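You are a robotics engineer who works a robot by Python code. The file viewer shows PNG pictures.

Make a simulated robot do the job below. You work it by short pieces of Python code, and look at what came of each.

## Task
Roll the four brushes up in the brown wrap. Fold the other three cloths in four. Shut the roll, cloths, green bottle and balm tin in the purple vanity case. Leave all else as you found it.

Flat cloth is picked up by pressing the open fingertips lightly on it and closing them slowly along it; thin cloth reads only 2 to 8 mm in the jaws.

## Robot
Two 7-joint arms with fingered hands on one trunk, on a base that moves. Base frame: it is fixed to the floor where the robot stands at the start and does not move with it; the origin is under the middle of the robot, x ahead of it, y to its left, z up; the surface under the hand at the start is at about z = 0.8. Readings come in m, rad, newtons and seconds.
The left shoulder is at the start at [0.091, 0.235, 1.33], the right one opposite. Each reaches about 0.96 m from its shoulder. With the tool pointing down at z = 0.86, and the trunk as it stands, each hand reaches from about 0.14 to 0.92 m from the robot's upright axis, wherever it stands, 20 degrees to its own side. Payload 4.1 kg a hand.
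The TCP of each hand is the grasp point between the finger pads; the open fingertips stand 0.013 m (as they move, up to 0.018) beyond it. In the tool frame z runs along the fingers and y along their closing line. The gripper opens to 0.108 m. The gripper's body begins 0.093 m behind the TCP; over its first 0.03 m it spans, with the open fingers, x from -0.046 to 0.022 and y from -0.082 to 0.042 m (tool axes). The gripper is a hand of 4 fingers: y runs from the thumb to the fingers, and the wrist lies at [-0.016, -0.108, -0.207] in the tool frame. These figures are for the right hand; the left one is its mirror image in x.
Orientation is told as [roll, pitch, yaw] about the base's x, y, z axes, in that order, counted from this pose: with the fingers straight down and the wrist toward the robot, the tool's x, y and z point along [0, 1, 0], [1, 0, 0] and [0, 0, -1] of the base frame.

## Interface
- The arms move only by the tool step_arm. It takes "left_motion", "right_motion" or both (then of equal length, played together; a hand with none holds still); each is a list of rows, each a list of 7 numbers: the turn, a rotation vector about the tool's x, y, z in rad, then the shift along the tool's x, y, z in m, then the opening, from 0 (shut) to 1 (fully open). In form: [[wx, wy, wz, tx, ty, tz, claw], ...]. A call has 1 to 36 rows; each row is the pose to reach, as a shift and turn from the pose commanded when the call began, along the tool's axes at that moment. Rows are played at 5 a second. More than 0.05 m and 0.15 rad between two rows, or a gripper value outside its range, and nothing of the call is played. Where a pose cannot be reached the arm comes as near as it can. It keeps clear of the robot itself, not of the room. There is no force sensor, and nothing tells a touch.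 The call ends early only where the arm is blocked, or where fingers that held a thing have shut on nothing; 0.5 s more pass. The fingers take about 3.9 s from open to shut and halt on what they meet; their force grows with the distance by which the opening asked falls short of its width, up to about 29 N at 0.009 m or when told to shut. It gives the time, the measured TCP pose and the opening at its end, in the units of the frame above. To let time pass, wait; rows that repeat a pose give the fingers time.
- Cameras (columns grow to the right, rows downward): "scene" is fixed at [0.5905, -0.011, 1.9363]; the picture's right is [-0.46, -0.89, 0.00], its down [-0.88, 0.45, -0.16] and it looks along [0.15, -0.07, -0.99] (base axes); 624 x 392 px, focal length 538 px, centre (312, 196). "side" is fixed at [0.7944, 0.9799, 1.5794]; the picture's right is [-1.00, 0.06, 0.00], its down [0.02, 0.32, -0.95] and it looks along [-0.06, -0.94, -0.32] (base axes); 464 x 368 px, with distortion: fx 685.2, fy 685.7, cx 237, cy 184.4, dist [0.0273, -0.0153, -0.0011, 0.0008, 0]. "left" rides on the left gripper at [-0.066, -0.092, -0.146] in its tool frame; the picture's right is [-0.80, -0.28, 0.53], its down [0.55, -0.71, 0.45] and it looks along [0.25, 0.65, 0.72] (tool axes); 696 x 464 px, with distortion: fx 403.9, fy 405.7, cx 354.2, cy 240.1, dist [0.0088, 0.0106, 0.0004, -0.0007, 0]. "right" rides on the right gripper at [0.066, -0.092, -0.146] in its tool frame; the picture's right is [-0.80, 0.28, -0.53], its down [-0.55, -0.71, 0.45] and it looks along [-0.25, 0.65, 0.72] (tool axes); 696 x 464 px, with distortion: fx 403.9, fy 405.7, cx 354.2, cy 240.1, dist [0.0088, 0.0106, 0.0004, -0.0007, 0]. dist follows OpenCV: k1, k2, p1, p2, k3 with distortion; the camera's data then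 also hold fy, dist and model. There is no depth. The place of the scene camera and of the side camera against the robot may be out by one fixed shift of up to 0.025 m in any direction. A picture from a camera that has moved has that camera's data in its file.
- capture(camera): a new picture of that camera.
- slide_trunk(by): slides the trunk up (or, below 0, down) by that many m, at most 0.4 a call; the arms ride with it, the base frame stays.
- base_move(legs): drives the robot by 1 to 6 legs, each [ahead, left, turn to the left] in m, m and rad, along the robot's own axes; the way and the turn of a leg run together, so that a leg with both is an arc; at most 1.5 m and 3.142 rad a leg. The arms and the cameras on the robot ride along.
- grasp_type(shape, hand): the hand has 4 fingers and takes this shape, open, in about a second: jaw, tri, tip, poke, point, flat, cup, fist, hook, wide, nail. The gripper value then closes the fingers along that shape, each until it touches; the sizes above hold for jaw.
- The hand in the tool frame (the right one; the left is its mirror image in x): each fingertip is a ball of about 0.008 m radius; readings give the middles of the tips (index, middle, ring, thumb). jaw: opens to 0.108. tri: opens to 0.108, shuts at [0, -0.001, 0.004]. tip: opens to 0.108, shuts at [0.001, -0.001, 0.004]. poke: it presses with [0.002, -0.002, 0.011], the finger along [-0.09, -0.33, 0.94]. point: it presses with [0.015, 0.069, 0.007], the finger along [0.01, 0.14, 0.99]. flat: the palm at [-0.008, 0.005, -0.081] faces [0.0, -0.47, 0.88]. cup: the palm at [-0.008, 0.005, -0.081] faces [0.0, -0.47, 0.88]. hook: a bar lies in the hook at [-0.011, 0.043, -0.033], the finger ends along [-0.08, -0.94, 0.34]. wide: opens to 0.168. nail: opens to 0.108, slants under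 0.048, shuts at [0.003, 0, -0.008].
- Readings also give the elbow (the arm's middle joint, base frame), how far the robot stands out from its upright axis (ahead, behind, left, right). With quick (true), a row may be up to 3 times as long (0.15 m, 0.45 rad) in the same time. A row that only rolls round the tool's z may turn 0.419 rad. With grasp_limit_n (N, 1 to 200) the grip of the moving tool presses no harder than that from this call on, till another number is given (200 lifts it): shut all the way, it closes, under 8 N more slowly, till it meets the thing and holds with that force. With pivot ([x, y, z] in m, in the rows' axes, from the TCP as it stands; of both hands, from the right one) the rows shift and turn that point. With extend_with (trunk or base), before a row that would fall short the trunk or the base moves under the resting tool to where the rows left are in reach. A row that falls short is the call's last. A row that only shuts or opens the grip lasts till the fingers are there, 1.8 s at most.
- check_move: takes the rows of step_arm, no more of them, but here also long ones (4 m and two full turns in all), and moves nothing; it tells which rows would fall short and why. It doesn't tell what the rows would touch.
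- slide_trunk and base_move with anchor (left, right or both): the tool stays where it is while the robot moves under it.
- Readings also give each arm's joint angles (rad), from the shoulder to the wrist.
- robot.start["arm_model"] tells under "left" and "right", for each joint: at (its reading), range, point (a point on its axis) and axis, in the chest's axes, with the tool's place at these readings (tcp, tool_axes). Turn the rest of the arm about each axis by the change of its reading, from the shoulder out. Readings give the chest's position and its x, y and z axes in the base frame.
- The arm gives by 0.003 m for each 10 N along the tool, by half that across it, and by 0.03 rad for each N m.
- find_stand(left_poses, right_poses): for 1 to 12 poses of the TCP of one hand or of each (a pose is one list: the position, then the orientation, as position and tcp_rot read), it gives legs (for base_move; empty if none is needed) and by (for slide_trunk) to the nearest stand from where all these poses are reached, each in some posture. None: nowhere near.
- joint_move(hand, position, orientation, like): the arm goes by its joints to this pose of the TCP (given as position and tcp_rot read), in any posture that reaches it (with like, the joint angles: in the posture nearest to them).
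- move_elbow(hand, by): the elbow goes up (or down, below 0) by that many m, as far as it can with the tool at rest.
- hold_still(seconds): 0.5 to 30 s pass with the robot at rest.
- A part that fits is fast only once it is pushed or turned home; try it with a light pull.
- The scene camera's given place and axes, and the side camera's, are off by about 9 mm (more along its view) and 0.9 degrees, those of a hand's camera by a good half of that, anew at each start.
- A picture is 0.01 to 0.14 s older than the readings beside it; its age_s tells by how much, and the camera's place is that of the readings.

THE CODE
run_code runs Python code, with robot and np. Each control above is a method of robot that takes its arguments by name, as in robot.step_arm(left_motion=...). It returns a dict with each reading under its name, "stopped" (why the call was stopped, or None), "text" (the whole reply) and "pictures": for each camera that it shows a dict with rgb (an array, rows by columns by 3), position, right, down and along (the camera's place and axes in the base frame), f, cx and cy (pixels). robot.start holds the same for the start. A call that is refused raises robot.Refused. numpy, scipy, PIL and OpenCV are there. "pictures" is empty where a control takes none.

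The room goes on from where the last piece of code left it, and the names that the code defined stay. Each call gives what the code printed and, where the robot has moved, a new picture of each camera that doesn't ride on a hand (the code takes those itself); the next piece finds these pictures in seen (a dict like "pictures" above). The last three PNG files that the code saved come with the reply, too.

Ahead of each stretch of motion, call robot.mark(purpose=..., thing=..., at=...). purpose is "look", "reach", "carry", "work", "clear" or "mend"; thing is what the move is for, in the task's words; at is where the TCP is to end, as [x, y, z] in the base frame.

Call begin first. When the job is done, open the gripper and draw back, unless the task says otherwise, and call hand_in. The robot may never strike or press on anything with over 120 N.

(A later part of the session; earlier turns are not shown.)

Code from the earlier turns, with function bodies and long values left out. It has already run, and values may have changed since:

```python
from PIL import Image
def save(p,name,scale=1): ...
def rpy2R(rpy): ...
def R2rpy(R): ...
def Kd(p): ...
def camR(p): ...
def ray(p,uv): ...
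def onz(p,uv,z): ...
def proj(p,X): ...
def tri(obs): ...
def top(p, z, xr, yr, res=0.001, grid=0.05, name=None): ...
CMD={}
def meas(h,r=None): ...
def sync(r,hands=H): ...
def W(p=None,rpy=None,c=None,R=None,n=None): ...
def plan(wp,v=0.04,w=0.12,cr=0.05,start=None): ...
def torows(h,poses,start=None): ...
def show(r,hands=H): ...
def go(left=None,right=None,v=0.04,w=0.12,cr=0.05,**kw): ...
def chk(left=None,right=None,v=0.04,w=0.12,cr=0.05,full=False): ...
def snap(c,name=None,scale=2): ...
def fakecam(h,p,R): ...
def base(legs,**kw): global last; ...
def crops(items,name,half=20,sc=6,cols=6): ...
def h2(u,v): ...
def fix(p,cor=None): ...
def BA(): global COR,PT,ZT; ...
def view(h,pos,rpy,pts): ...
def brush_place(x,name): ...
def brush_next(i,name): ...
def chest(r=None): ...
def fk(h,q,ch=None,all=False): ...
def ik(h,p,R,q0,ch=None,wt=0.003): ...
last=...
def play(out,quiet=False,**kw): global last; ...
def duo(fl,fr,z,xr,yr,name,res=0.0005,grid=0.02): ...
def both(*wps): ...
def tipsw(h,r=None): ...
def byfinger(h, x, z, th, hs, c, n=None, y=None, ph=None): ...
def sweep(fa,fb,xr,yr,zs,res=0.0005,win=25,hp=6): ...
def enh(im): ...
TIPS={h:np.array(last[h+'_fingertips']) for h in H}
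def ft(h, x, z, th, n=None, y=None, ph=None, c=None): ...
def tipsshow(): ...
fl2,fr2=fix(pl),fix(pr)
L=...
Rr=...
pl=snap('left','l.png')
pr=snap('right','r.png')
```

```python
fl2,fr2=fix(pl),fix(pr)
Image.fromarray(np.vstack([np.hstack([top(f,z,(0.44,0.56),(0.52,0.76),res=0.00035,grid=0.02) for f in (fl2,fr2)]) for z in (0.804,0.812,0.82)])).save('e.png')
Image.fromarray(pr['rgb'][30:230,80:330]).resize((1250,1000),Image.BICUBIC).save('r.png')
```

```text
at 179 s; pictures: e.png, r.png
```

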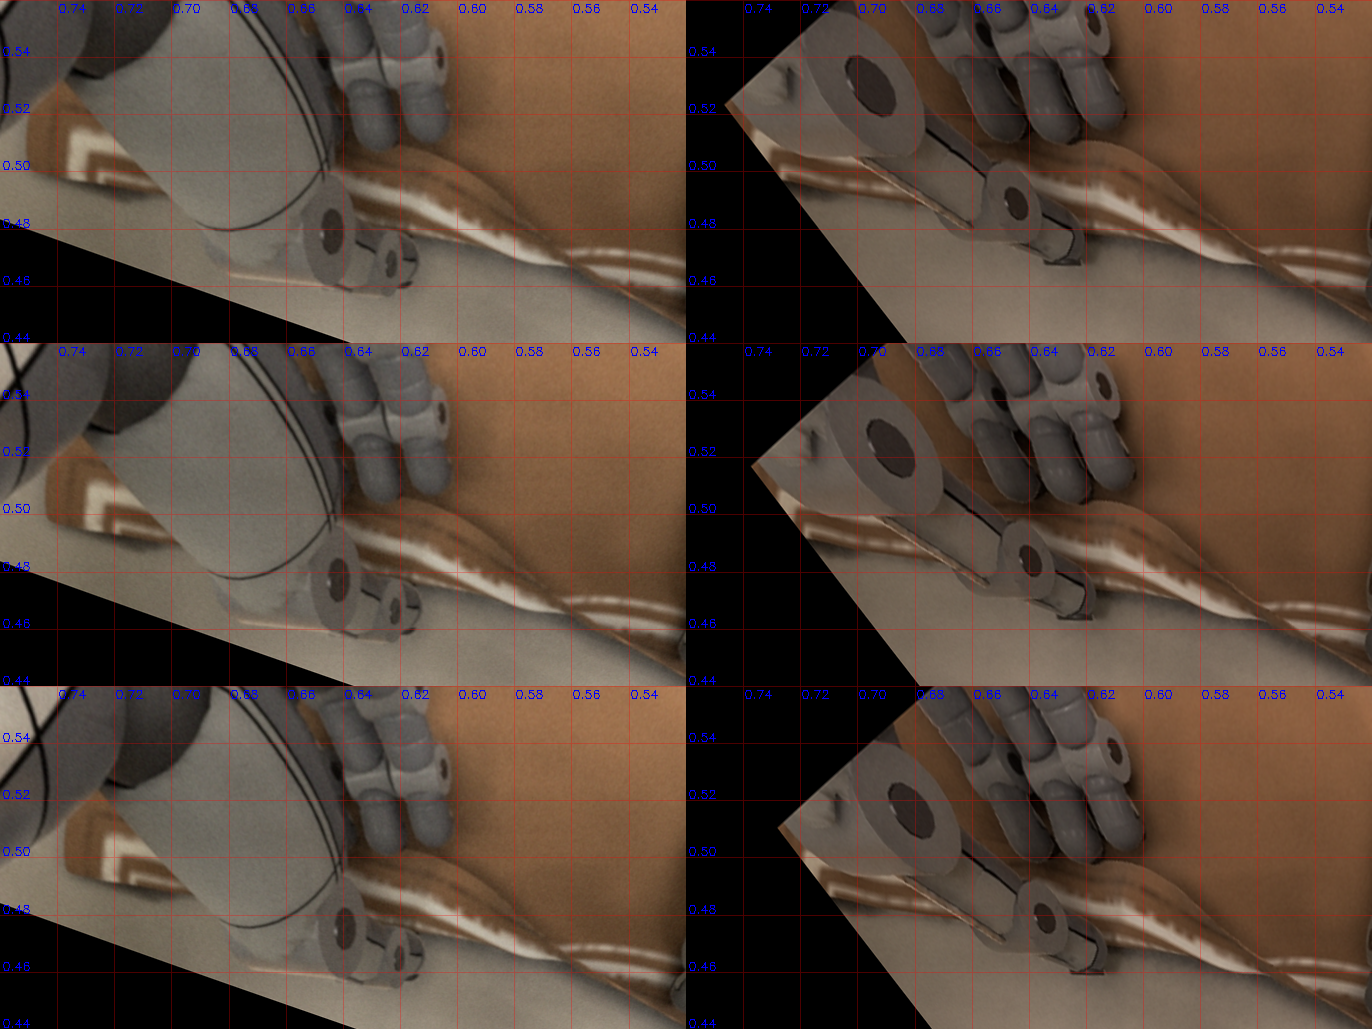

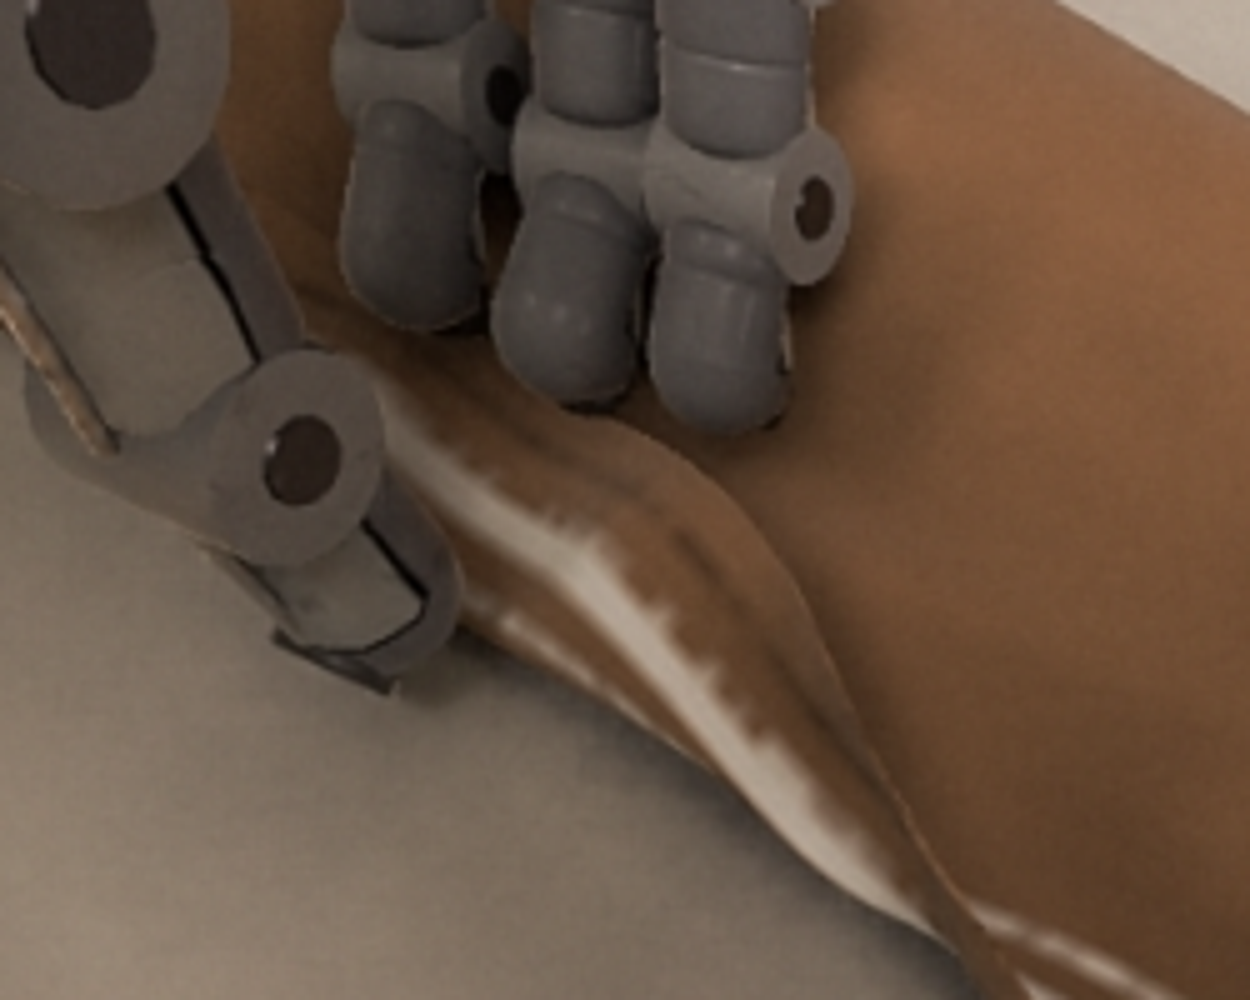

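```python
def ft2(h,k,xy,z,rpy,n=None,c=None,tips=None):
    # finger k's centre at xy, lowest of the three finger tips at z
    R=rpy2R(rpy); t=(TIPS[h] if tips is None else tips)@R.T
    return W([xy[0]-t[k,0],xy[1]-t[k,1],z-t[:3,2].min()],R=R,c=c,n=n)
o=[-0.2,0.2,-0.7]
L=[ft2('left',2,(0.523,0.636),0.8135,[-0.25,0.2,-0.3],n=2),ft2('left',2,(0.516,0.622),0.8105,o,n=4),ft2('left',2,(0.506,0.622),0.8105,o,n=2),ft2('left',2,(0.516,0.665),0.8105,o,n=4)]
for q in L: print(np.round(q['p']+TIPS['left']@q['R'].T,3).tolist(), np.round(q['p']+q['R']@[-0.066,-0.092,-0.146],3))
print(np.round(CMD['right'][0]+CMD['right'][1]@[0.066,-0.092,-0.146],3))
r=chk(left=L)
robot.mark(purpose='mend',thing='brown wrap',at=L[-1]['p'].round(3).tolist())
go(left=L,quiet=True); tipsshow()
pl=snap('left','l.png'); pr=snap('right','r.png')
```

```text
[[0.514, 0.601, 0.818], [0.517, 0.618, 0.815], [0.523, 0.636, 0.814], [0.47, 0.625, 0.827]] [0.43  0.608 0.998]
[[0.493, 0.593, 0.813], [0.503, 0.608, 0.811], [0.516, 0.622, 0.81], [0.463, 0.633, 0.822]] [0.413 0.626 0.993]
[[0.483, 0.593, 0.813], [0.493, 0.608, 0.811], [0.506, 0.622, 0.81], [0.453, 0.633, 0.822]] [0.403 0.626 0.993]
[[0.493, 0.636, 0.813], [0.503, 0.651, 0.811], [0.516, 0.665, 0.81], [0.463, 0.676, 0.822]] [0.413 0.669 0.993]
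[0.372 0.531 0.994]
14 rows: every row is in reach
left fingertips at the last pose, as now bent (base frame): [[0.493, 0.637, 0.814], [0.503, 0.651, 0.811], [0.516, 0.665, 0.811], [0.463, 0.676, 0.823]]
left [[0.4926, 0.6361, 0.8135], [0.5021, 0.6507, 0.8107], [0.5152, 0.6648, 0.8104], [0.4622, 0.6757, 0.822]] dz -0.0001
right [[0.453, 0.5151, 0.8152], [0.4523, 0.4981, 0.8097], [0.4538, 0.4787, 0.8092], [0.4056, 0.5036, 0.8219]] dz 0.0004
pic 96 left
pic 97 right
at 183 s; pictures: scene, side, l.png, r.png
```

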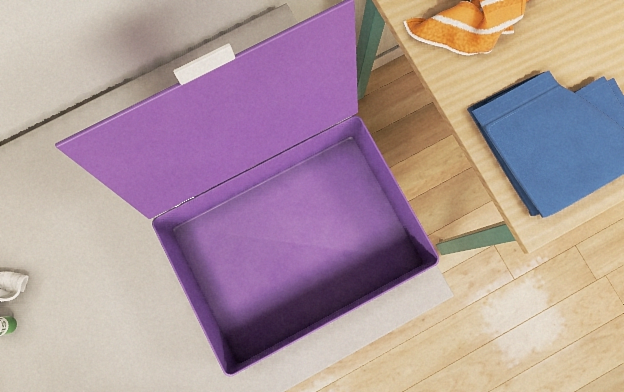

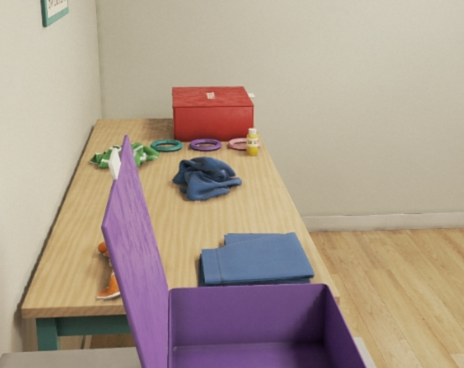

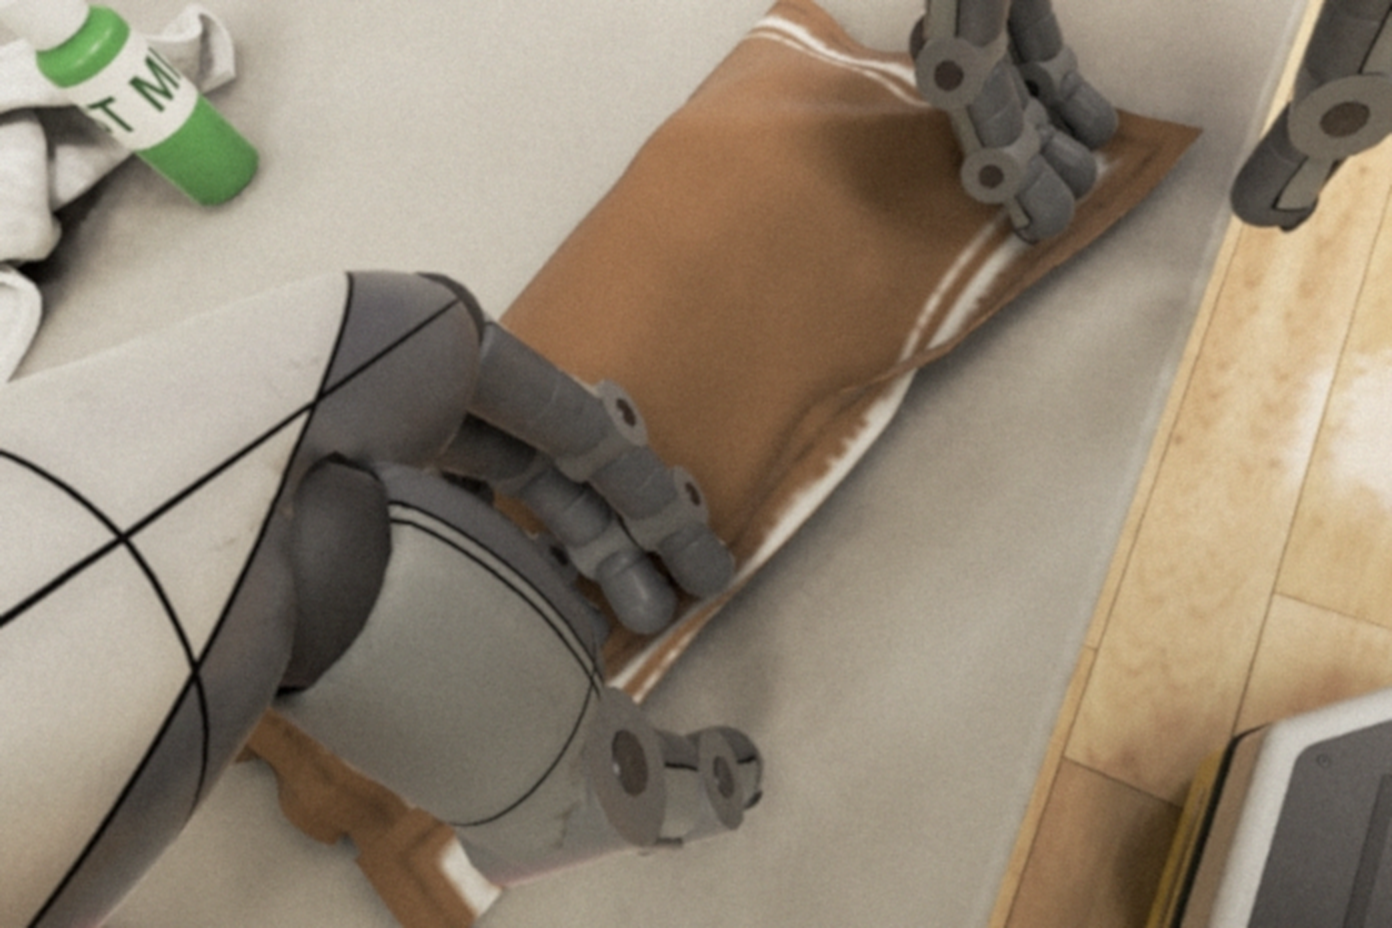

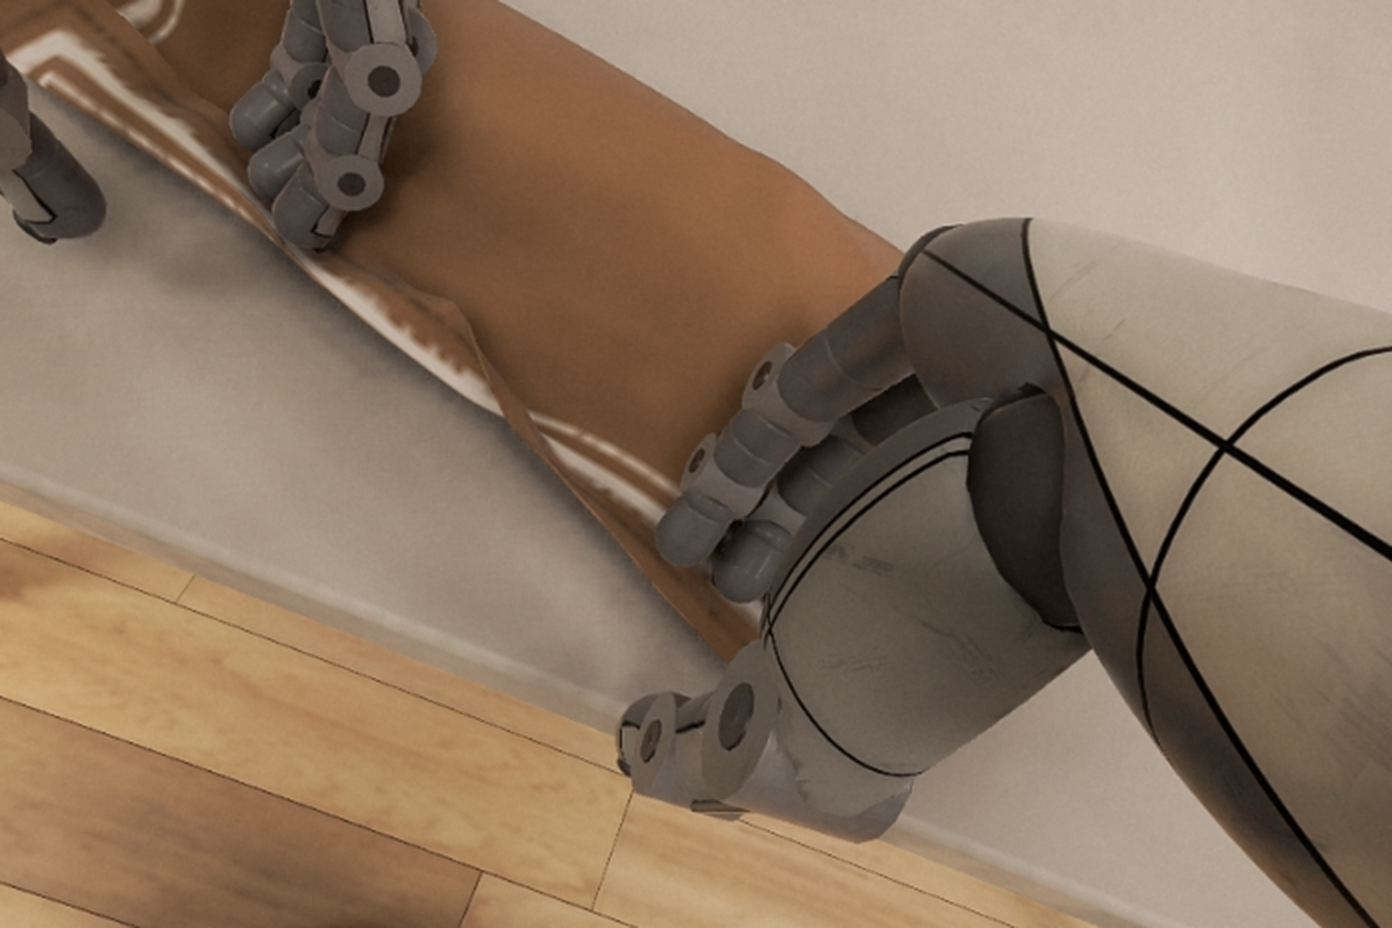

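```python
fl2,fr2=fix(pl),fix(pr)
duo(fl2,fr2,0.804,(0.42,0.62),(0.44,0.80),'e.png')
print(onz(fl2,h2(355,850),0.804), onz(fl2,h2(1200,128),0.801))
```

```text
[0.5459 0.7384 0.804 ] [0.4272 0.4684 0.801 ]
at 183 s; pictures: e.png
```

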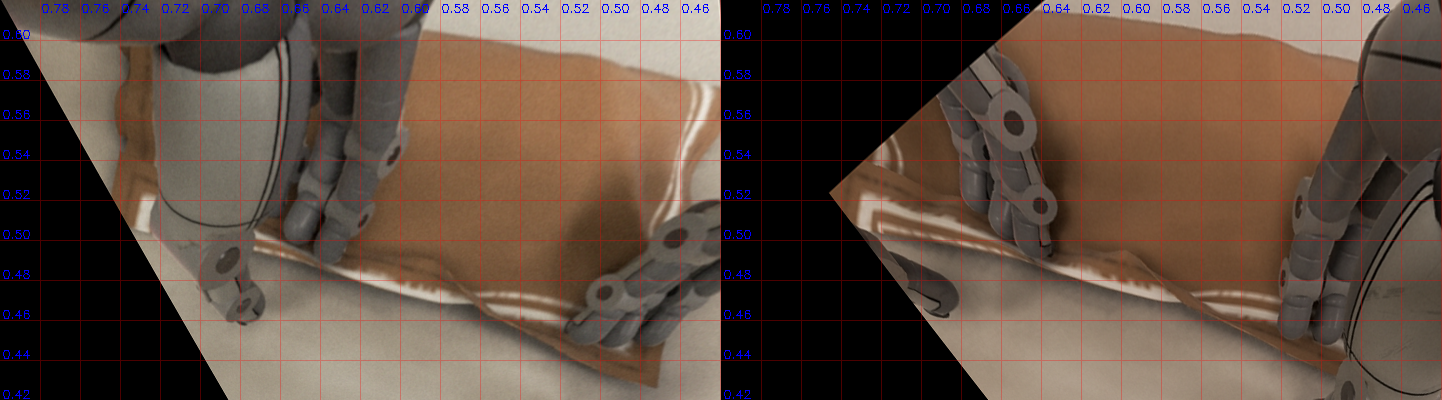

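```python
o=[-0.25,0.2,-0.33]
L=[ft2('left',2,(0.524,0.69),0.822,[-0.22,0.2,-0.55],n=2),ft2('left',2,(0.532,0.730),0.82,o,n=3),ft2('left',2,(0.532,0.731),0.8083,o,n=2),ft2('left',2,(0.495,0.738),0.8083,o,n=4)]
robot.mark(purpose='mend',thing='brown wrap',at=L[-1]['p'].round(3).tolist())
go(left=L,quiet=True); tipsshow()
pl=snap('left','l.png'); pr=snap('right','r.png')
```

```text
left [[0.4842, 0.7029, 0.8139], [0.4882, 0.7201, 0.8107], [0.4953, 0.7377, 0.8092], [0.4414, 0.7286, 0.822]] dz 0.0008
right [[0.4531, 0.5153, 0.8155], [0.4524, 0.4982, 0.81], [0.4521, 0.4802, 0.8087], [0.4057, 0.5037, 0.8222]] dz 0.0007
pic 98 left
pic 99 right
at 185 s; pictures: scene, side, l.png, r.png
```

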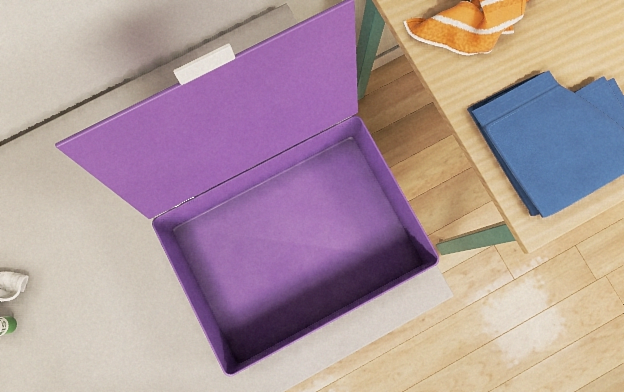

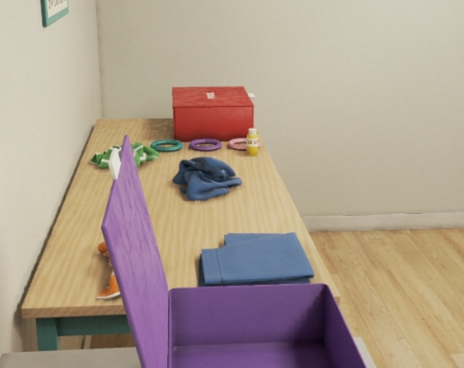

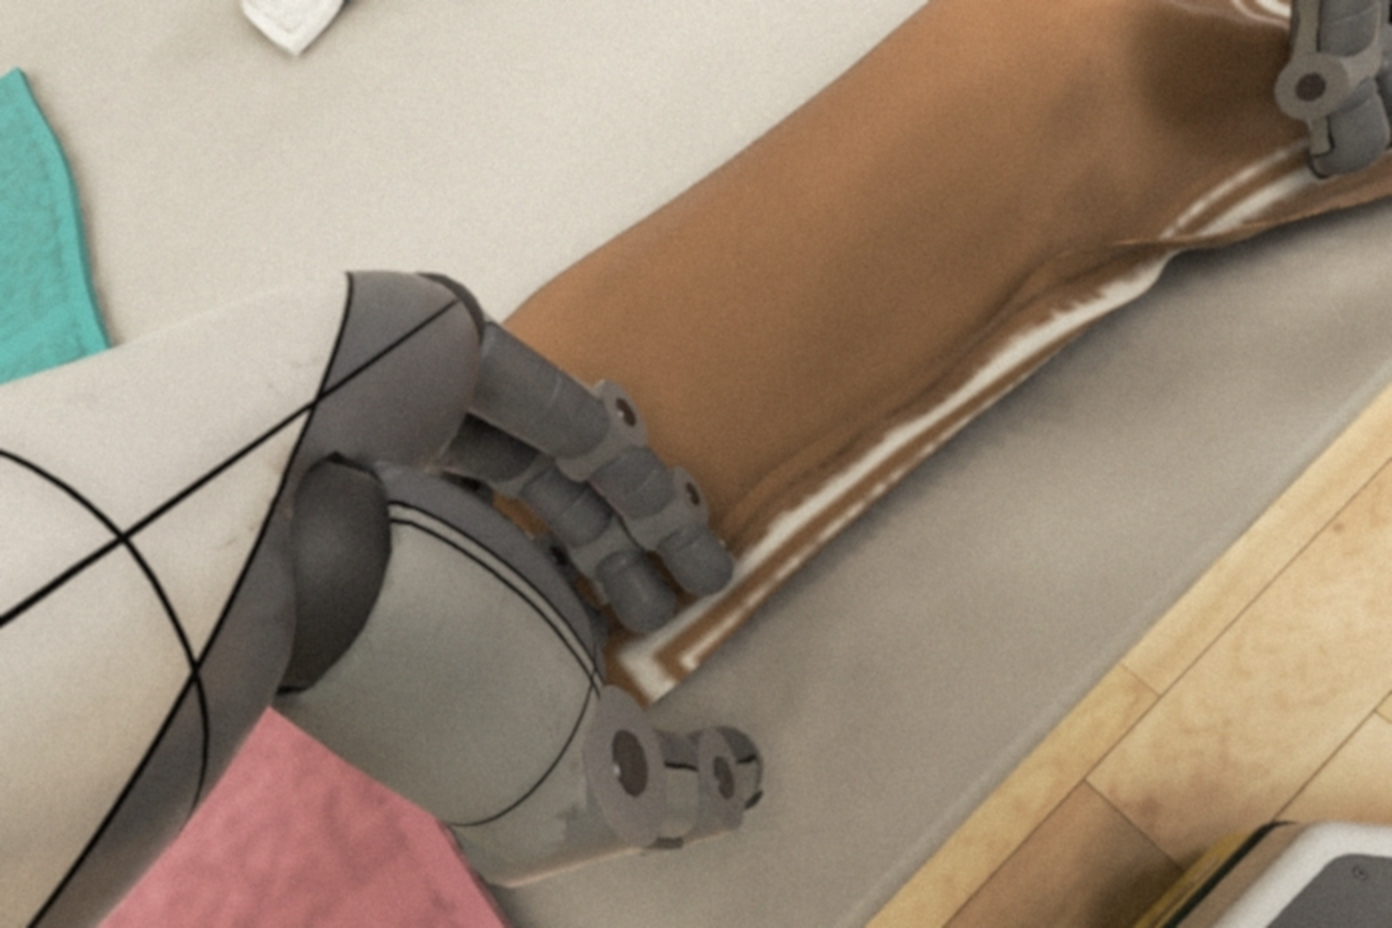

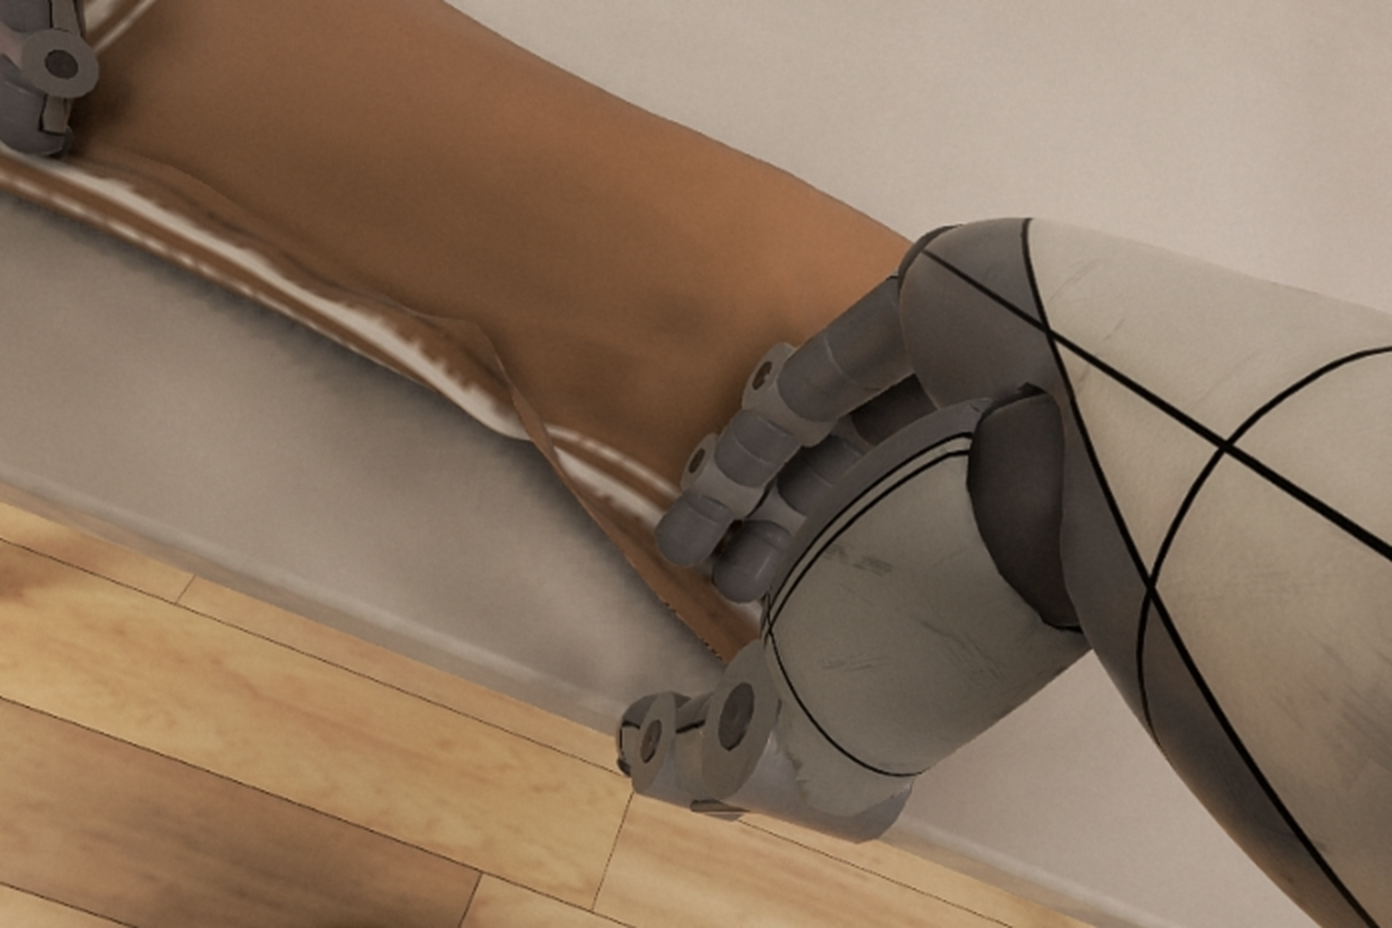

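```python
fl3,fr3=fix(pl),fix(pr)
a=np.hstack([top(f,0.812,(0.42,0.64),(0.44,0.80),res=0.0005,grid=0.02) for f in (fl2,fr2)])
b=np.hstack([top(f,0.812,(0.42,0.64),(0.44,0.80),res=0.0005,grid=0.02) for f in (fl3,fr3)])
Image.fromarray(np.vstack([a,b])).save('e.png')
```

```text
at 185 s; pictures: e.png
```

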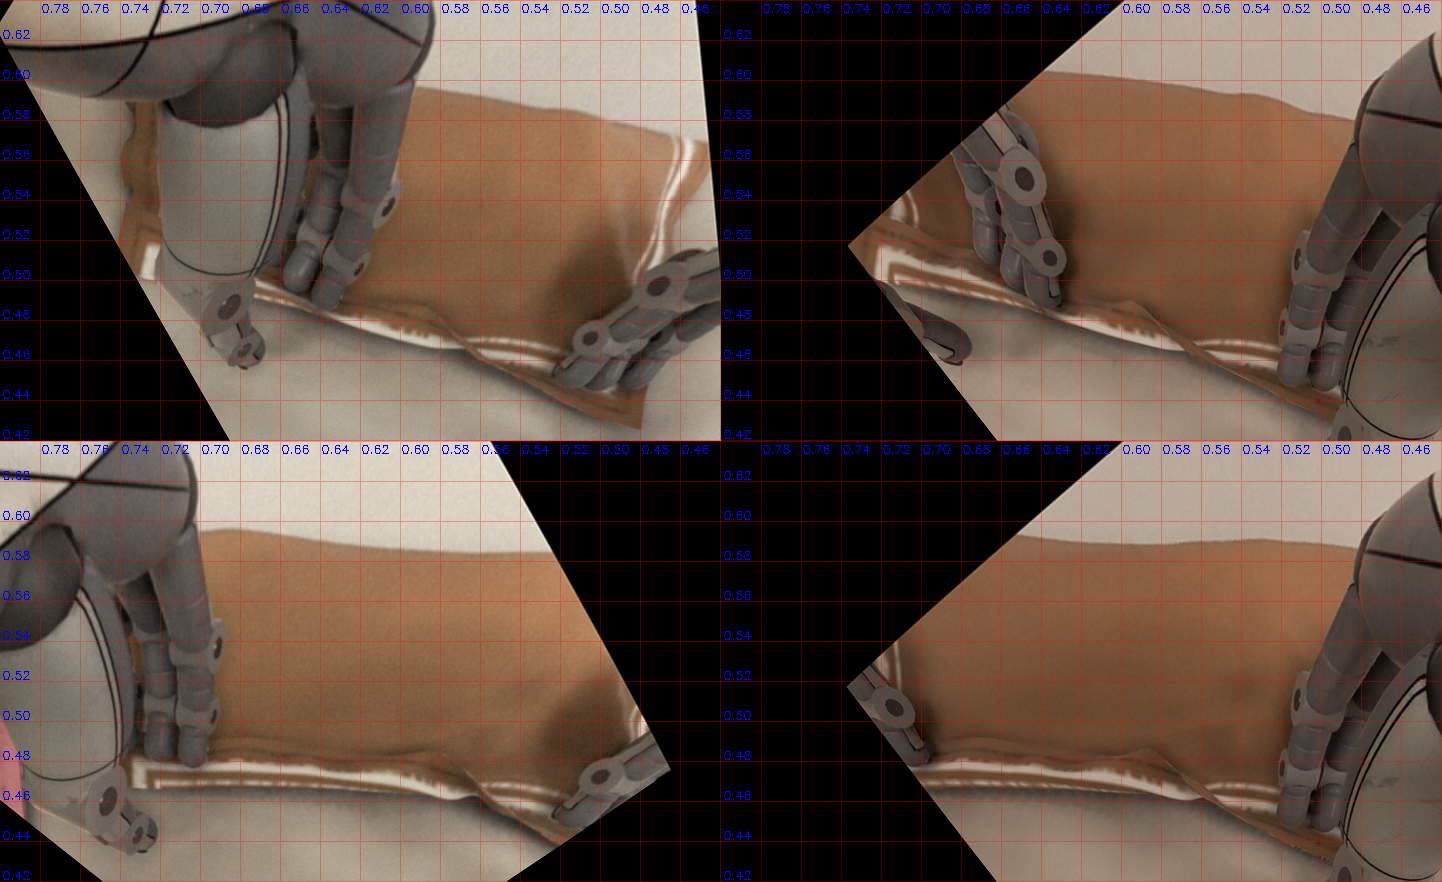

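```python
robot.mark(purpose='reach',thing='brushes in the brown wrap',at=[0.559,0.595,0.813])
L=[W(CMD['left'][0]+[0,0.005,0.025],n=2),W([0.48,0.79,0.87],[-0.27,0.12,-0.45],n=4),W([0.485,0.80,0.87],[-0.27,0.1,-0.5],n=3)]
Rr=[W(CMD['right'][0]+[0.003,0,0.03],n=2,c=0.36),W([0.52,0.57,0.872],[0.12,0.06,0],c=0.58,n=4),W([0.559,0.595,0.85],[0.06,0,0],c=0.68,n=3)]
r=chk(left=L,right=Rr)
go(left=L,right=Rr,quiet=True); tipsshow()
pl=snap('left','l.png'); pr=snap('right','r.png')
fl2,fr2=fix(pl),fix(pr)
duo(fl2,fr2,0.812,(0.42,0.64),(0.44,0.80),'e.png')
```

```text
10 rows: every row is in reach
left fingertips at the last pose, as now bent (base frame): [[0.501, 0.78, 0.866], [0.509, 0.796, 0.861], [0.518, 0.813, 0.86], [0.463, 0.813, 0.869]]
right fingertips at the last pose, as now bent (base frame): [[0.583, 0.604, 0.847], [0.583, 0.586, 0.846], [0.583, 0.568, 0.848], [0.534, 0.593, 0.847]]
left [[0.5011, 0.781, 0.8648], [0.508, 0.7971, 0.861], [0.5168, 0.8132, 0.8601], [0.4626, 0.8137, 0.8679]] dz -0.0005
right [[0.6037, 0.6055, 0.8461], [0.6037, 0.5859, 0.8445], [0.6038, 0.5672, 0.8476], [0.5158, 0.5908, 0.8457]] dz -0.0003
pic 100 left
pic 101 right
at 188 s; pictures: scene, side, l.png, r.png, e.png
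```

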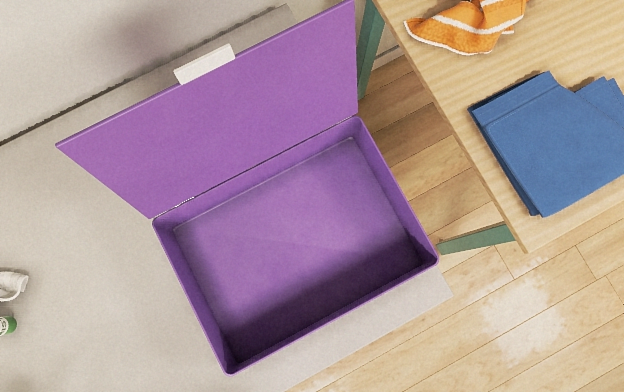

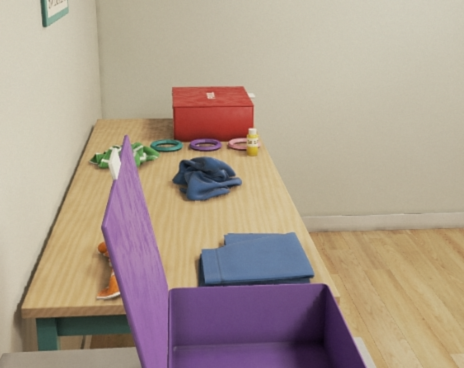

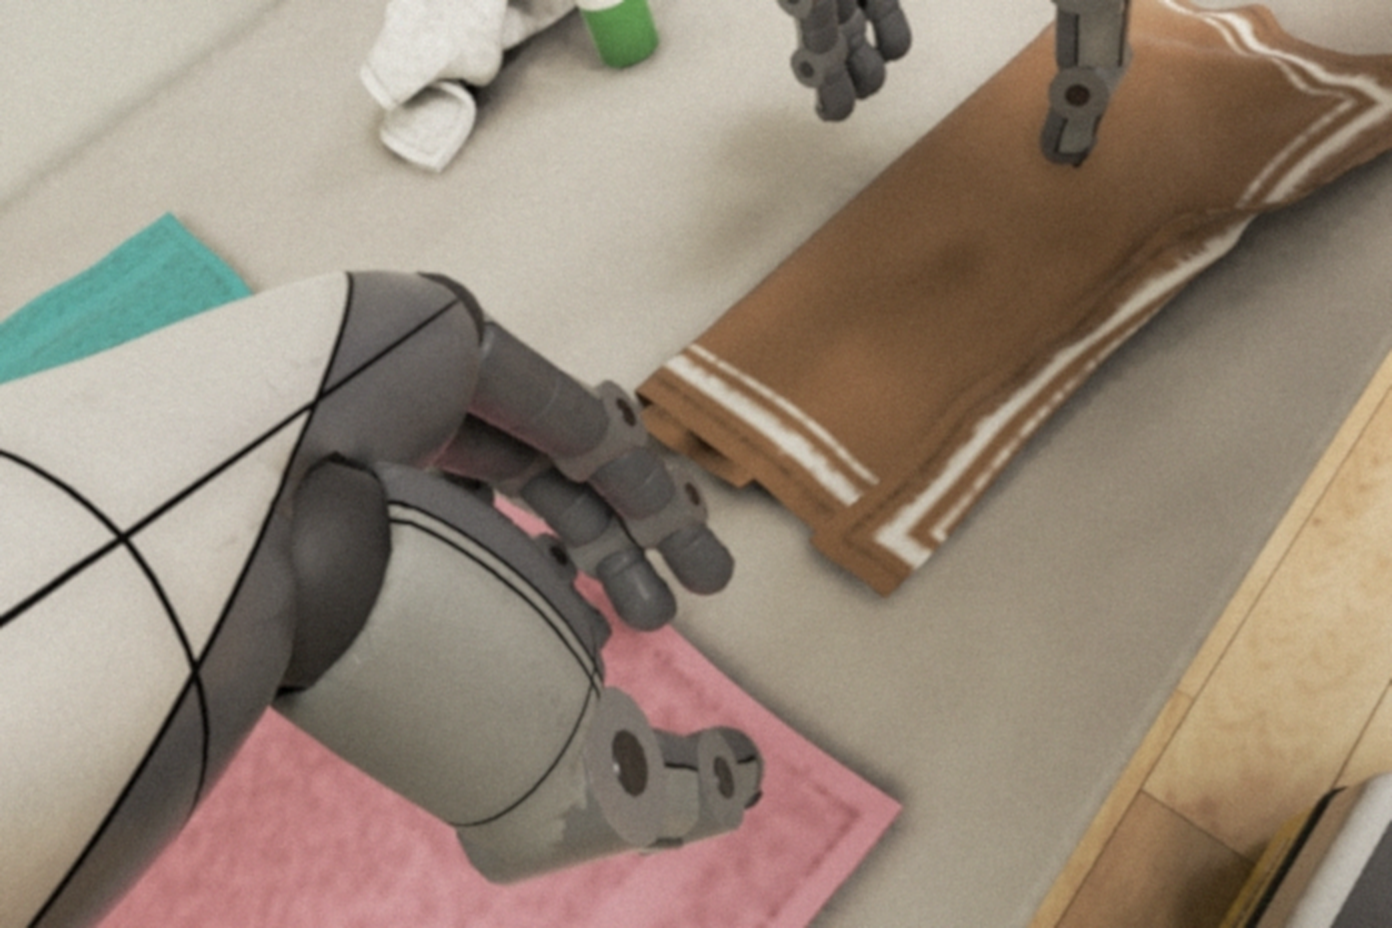

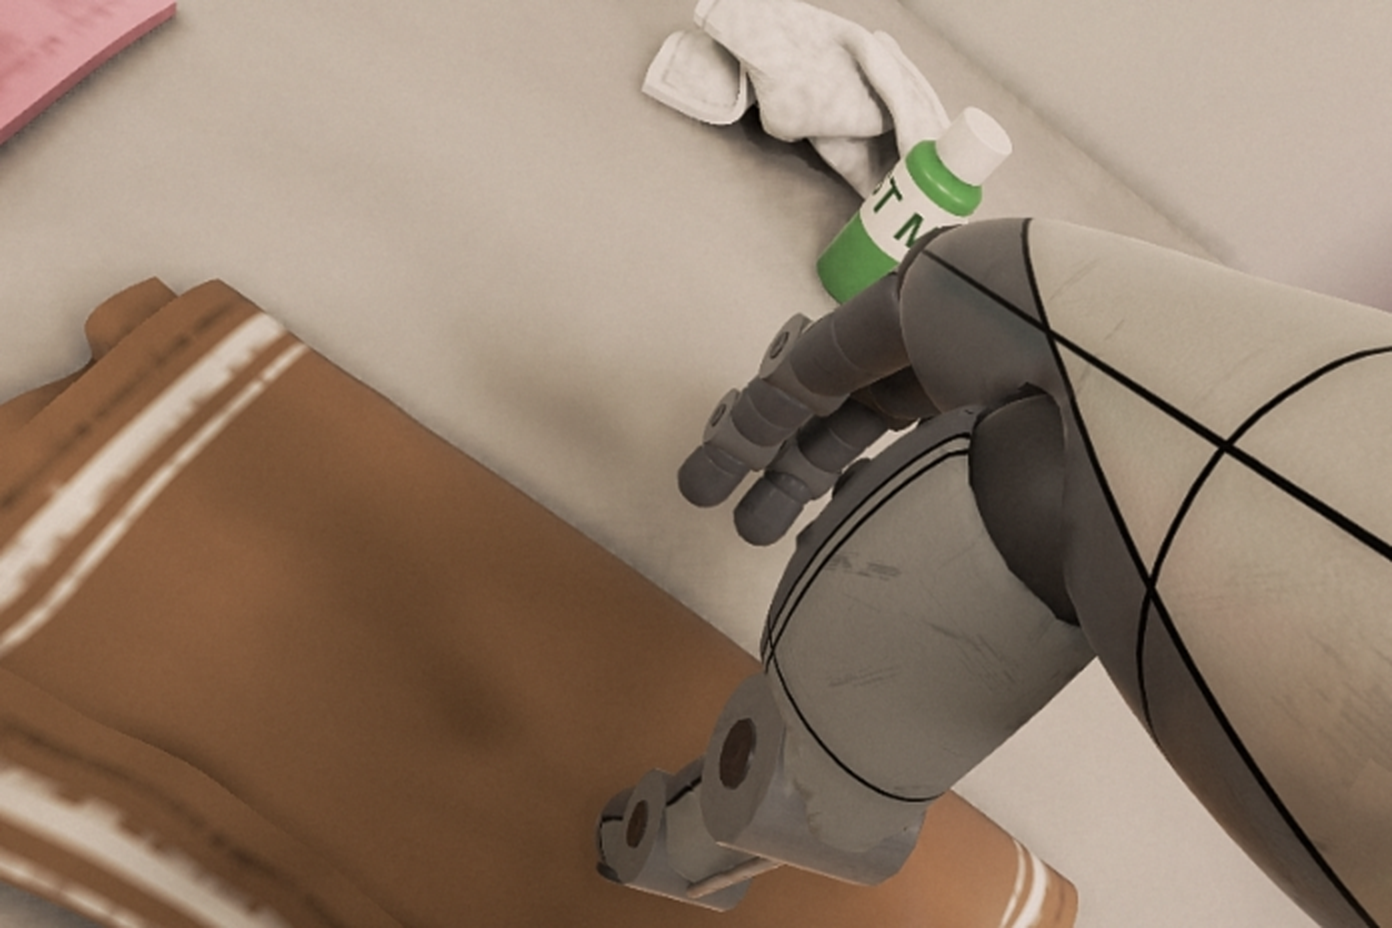

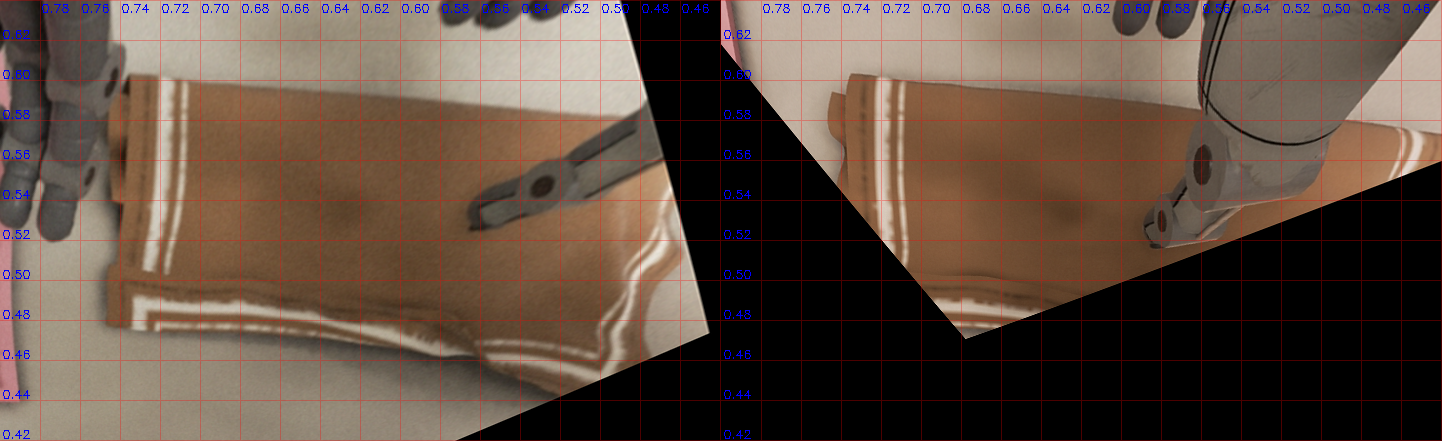

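```python
go(right=[W([0.556,0.595,0.825],[0.06,0,-0.07],c=0.69,n=2),W([0.556,0.595,0.8130],c=0.69,n=2),W([0.551,0.595,0.8130],c=0.40),W([0.549,0.595,0.8130],c=0.12)],quiet=True,grasp_limit_n=14)
tipsshow(); print(last['right_width'])
pl=snap('left','l.png'); pr=snap('right','r.png')
```

```text
left [[0.5014, 0.7811, 0.8649], [0.5083, 0.7972, 0.8611], [0.5171, 0.8133, 0.8602], [0.4629, 0.8138, 0.868]] dz -0.0004
right [[0.5715, 0.6036, 0.8123], [0.5699, 0.5858, 0.8118], [0.5674, 0.5665, 0.8147], [0.5279, 0.597, 0.8132]] dz 0.0032
0.0274
pic 102 left
pic 103 right
at 193 s; pictures: scene, side, l.png, r.png
```

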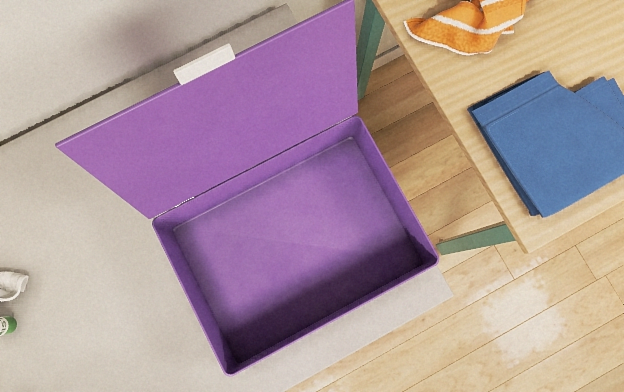

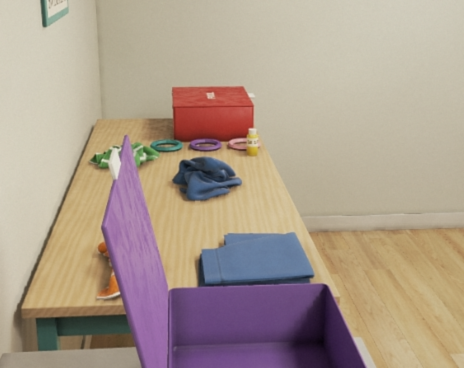

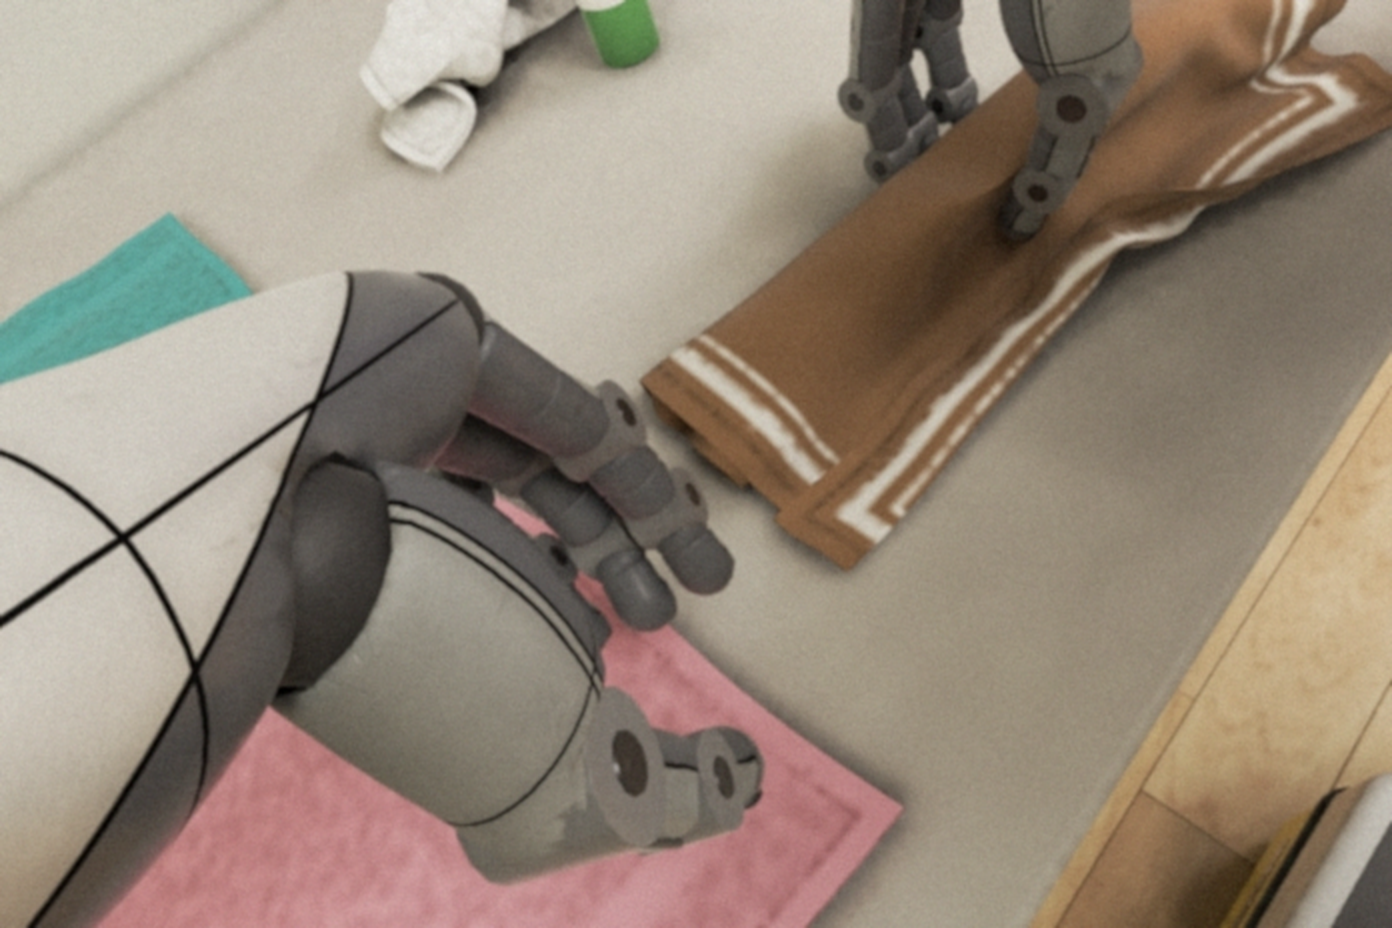

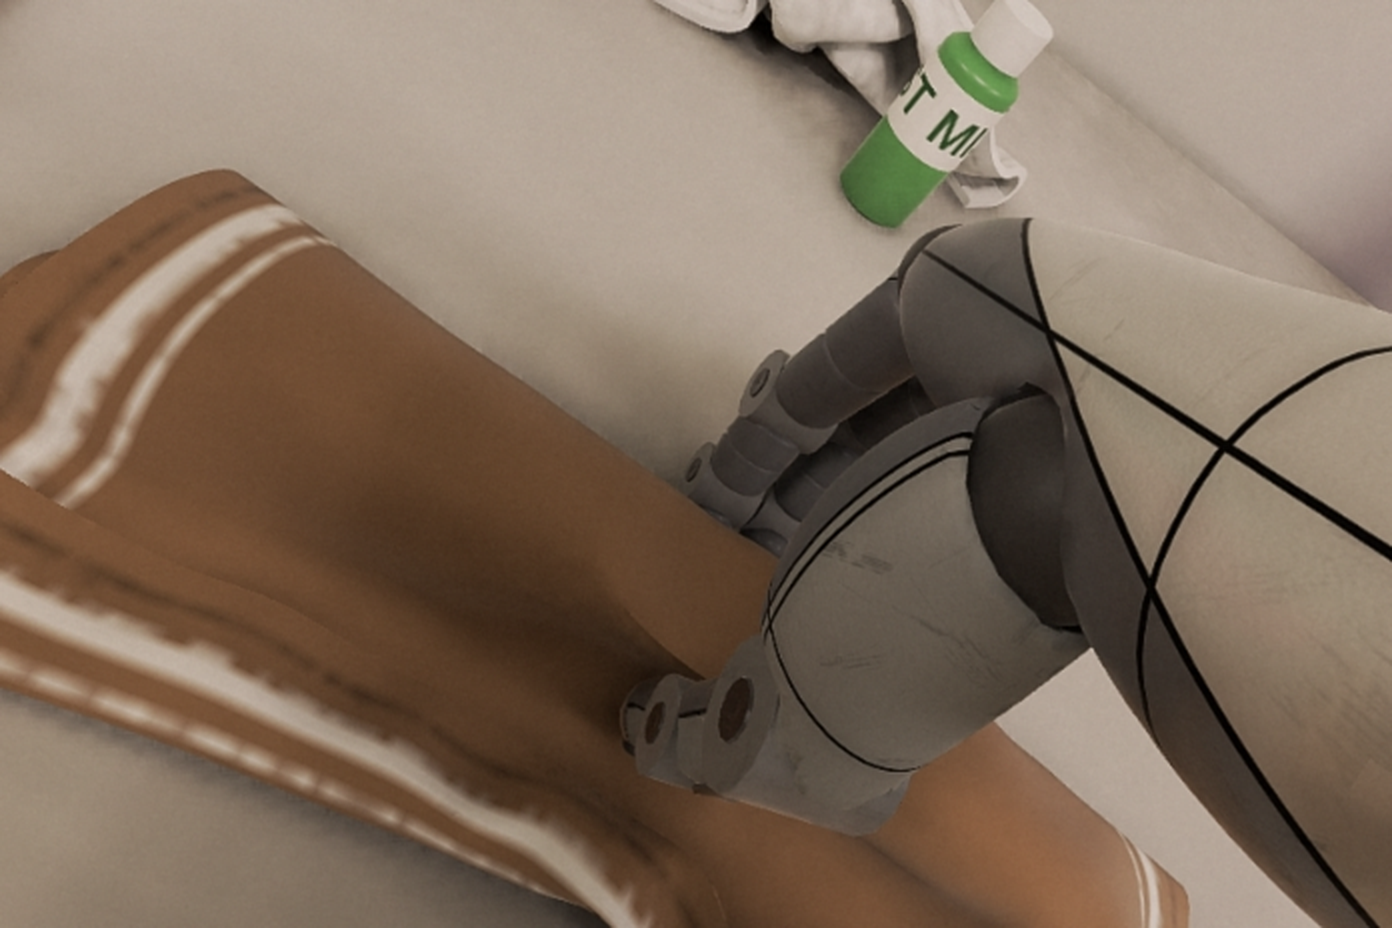

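```python
robot.mark(purpose='work',thing='brushes in the brown wrap',at=[0.56,0.595,0.845])
go(right=[W([0.553,0.595,0.845],n=4)],quiet=True)
tipsshow(); print(last['right_width'])
pl=snap('left','l.png'); pr=snap('right','r.png')
```

```text
left [[0.5018, 0.7811, 0.8649], [0.5087, 0.7972, 0.8611], [0.5175, 0.8133, 0.8602], [0.4633, 0.8138, 0.868]] dz -0.0004
right [[0.5708, 0.6027, 0.8415], [0.5691, 0.5856, 0.8407], [0.5685, 0.5664, 0.8433], [0.5385, 0.5974, 0.8426]] dz -0.0002
0.0217
pic 104 left
pic 105 right
at 195 s; pictures: scene, side, l.png, r.png
```

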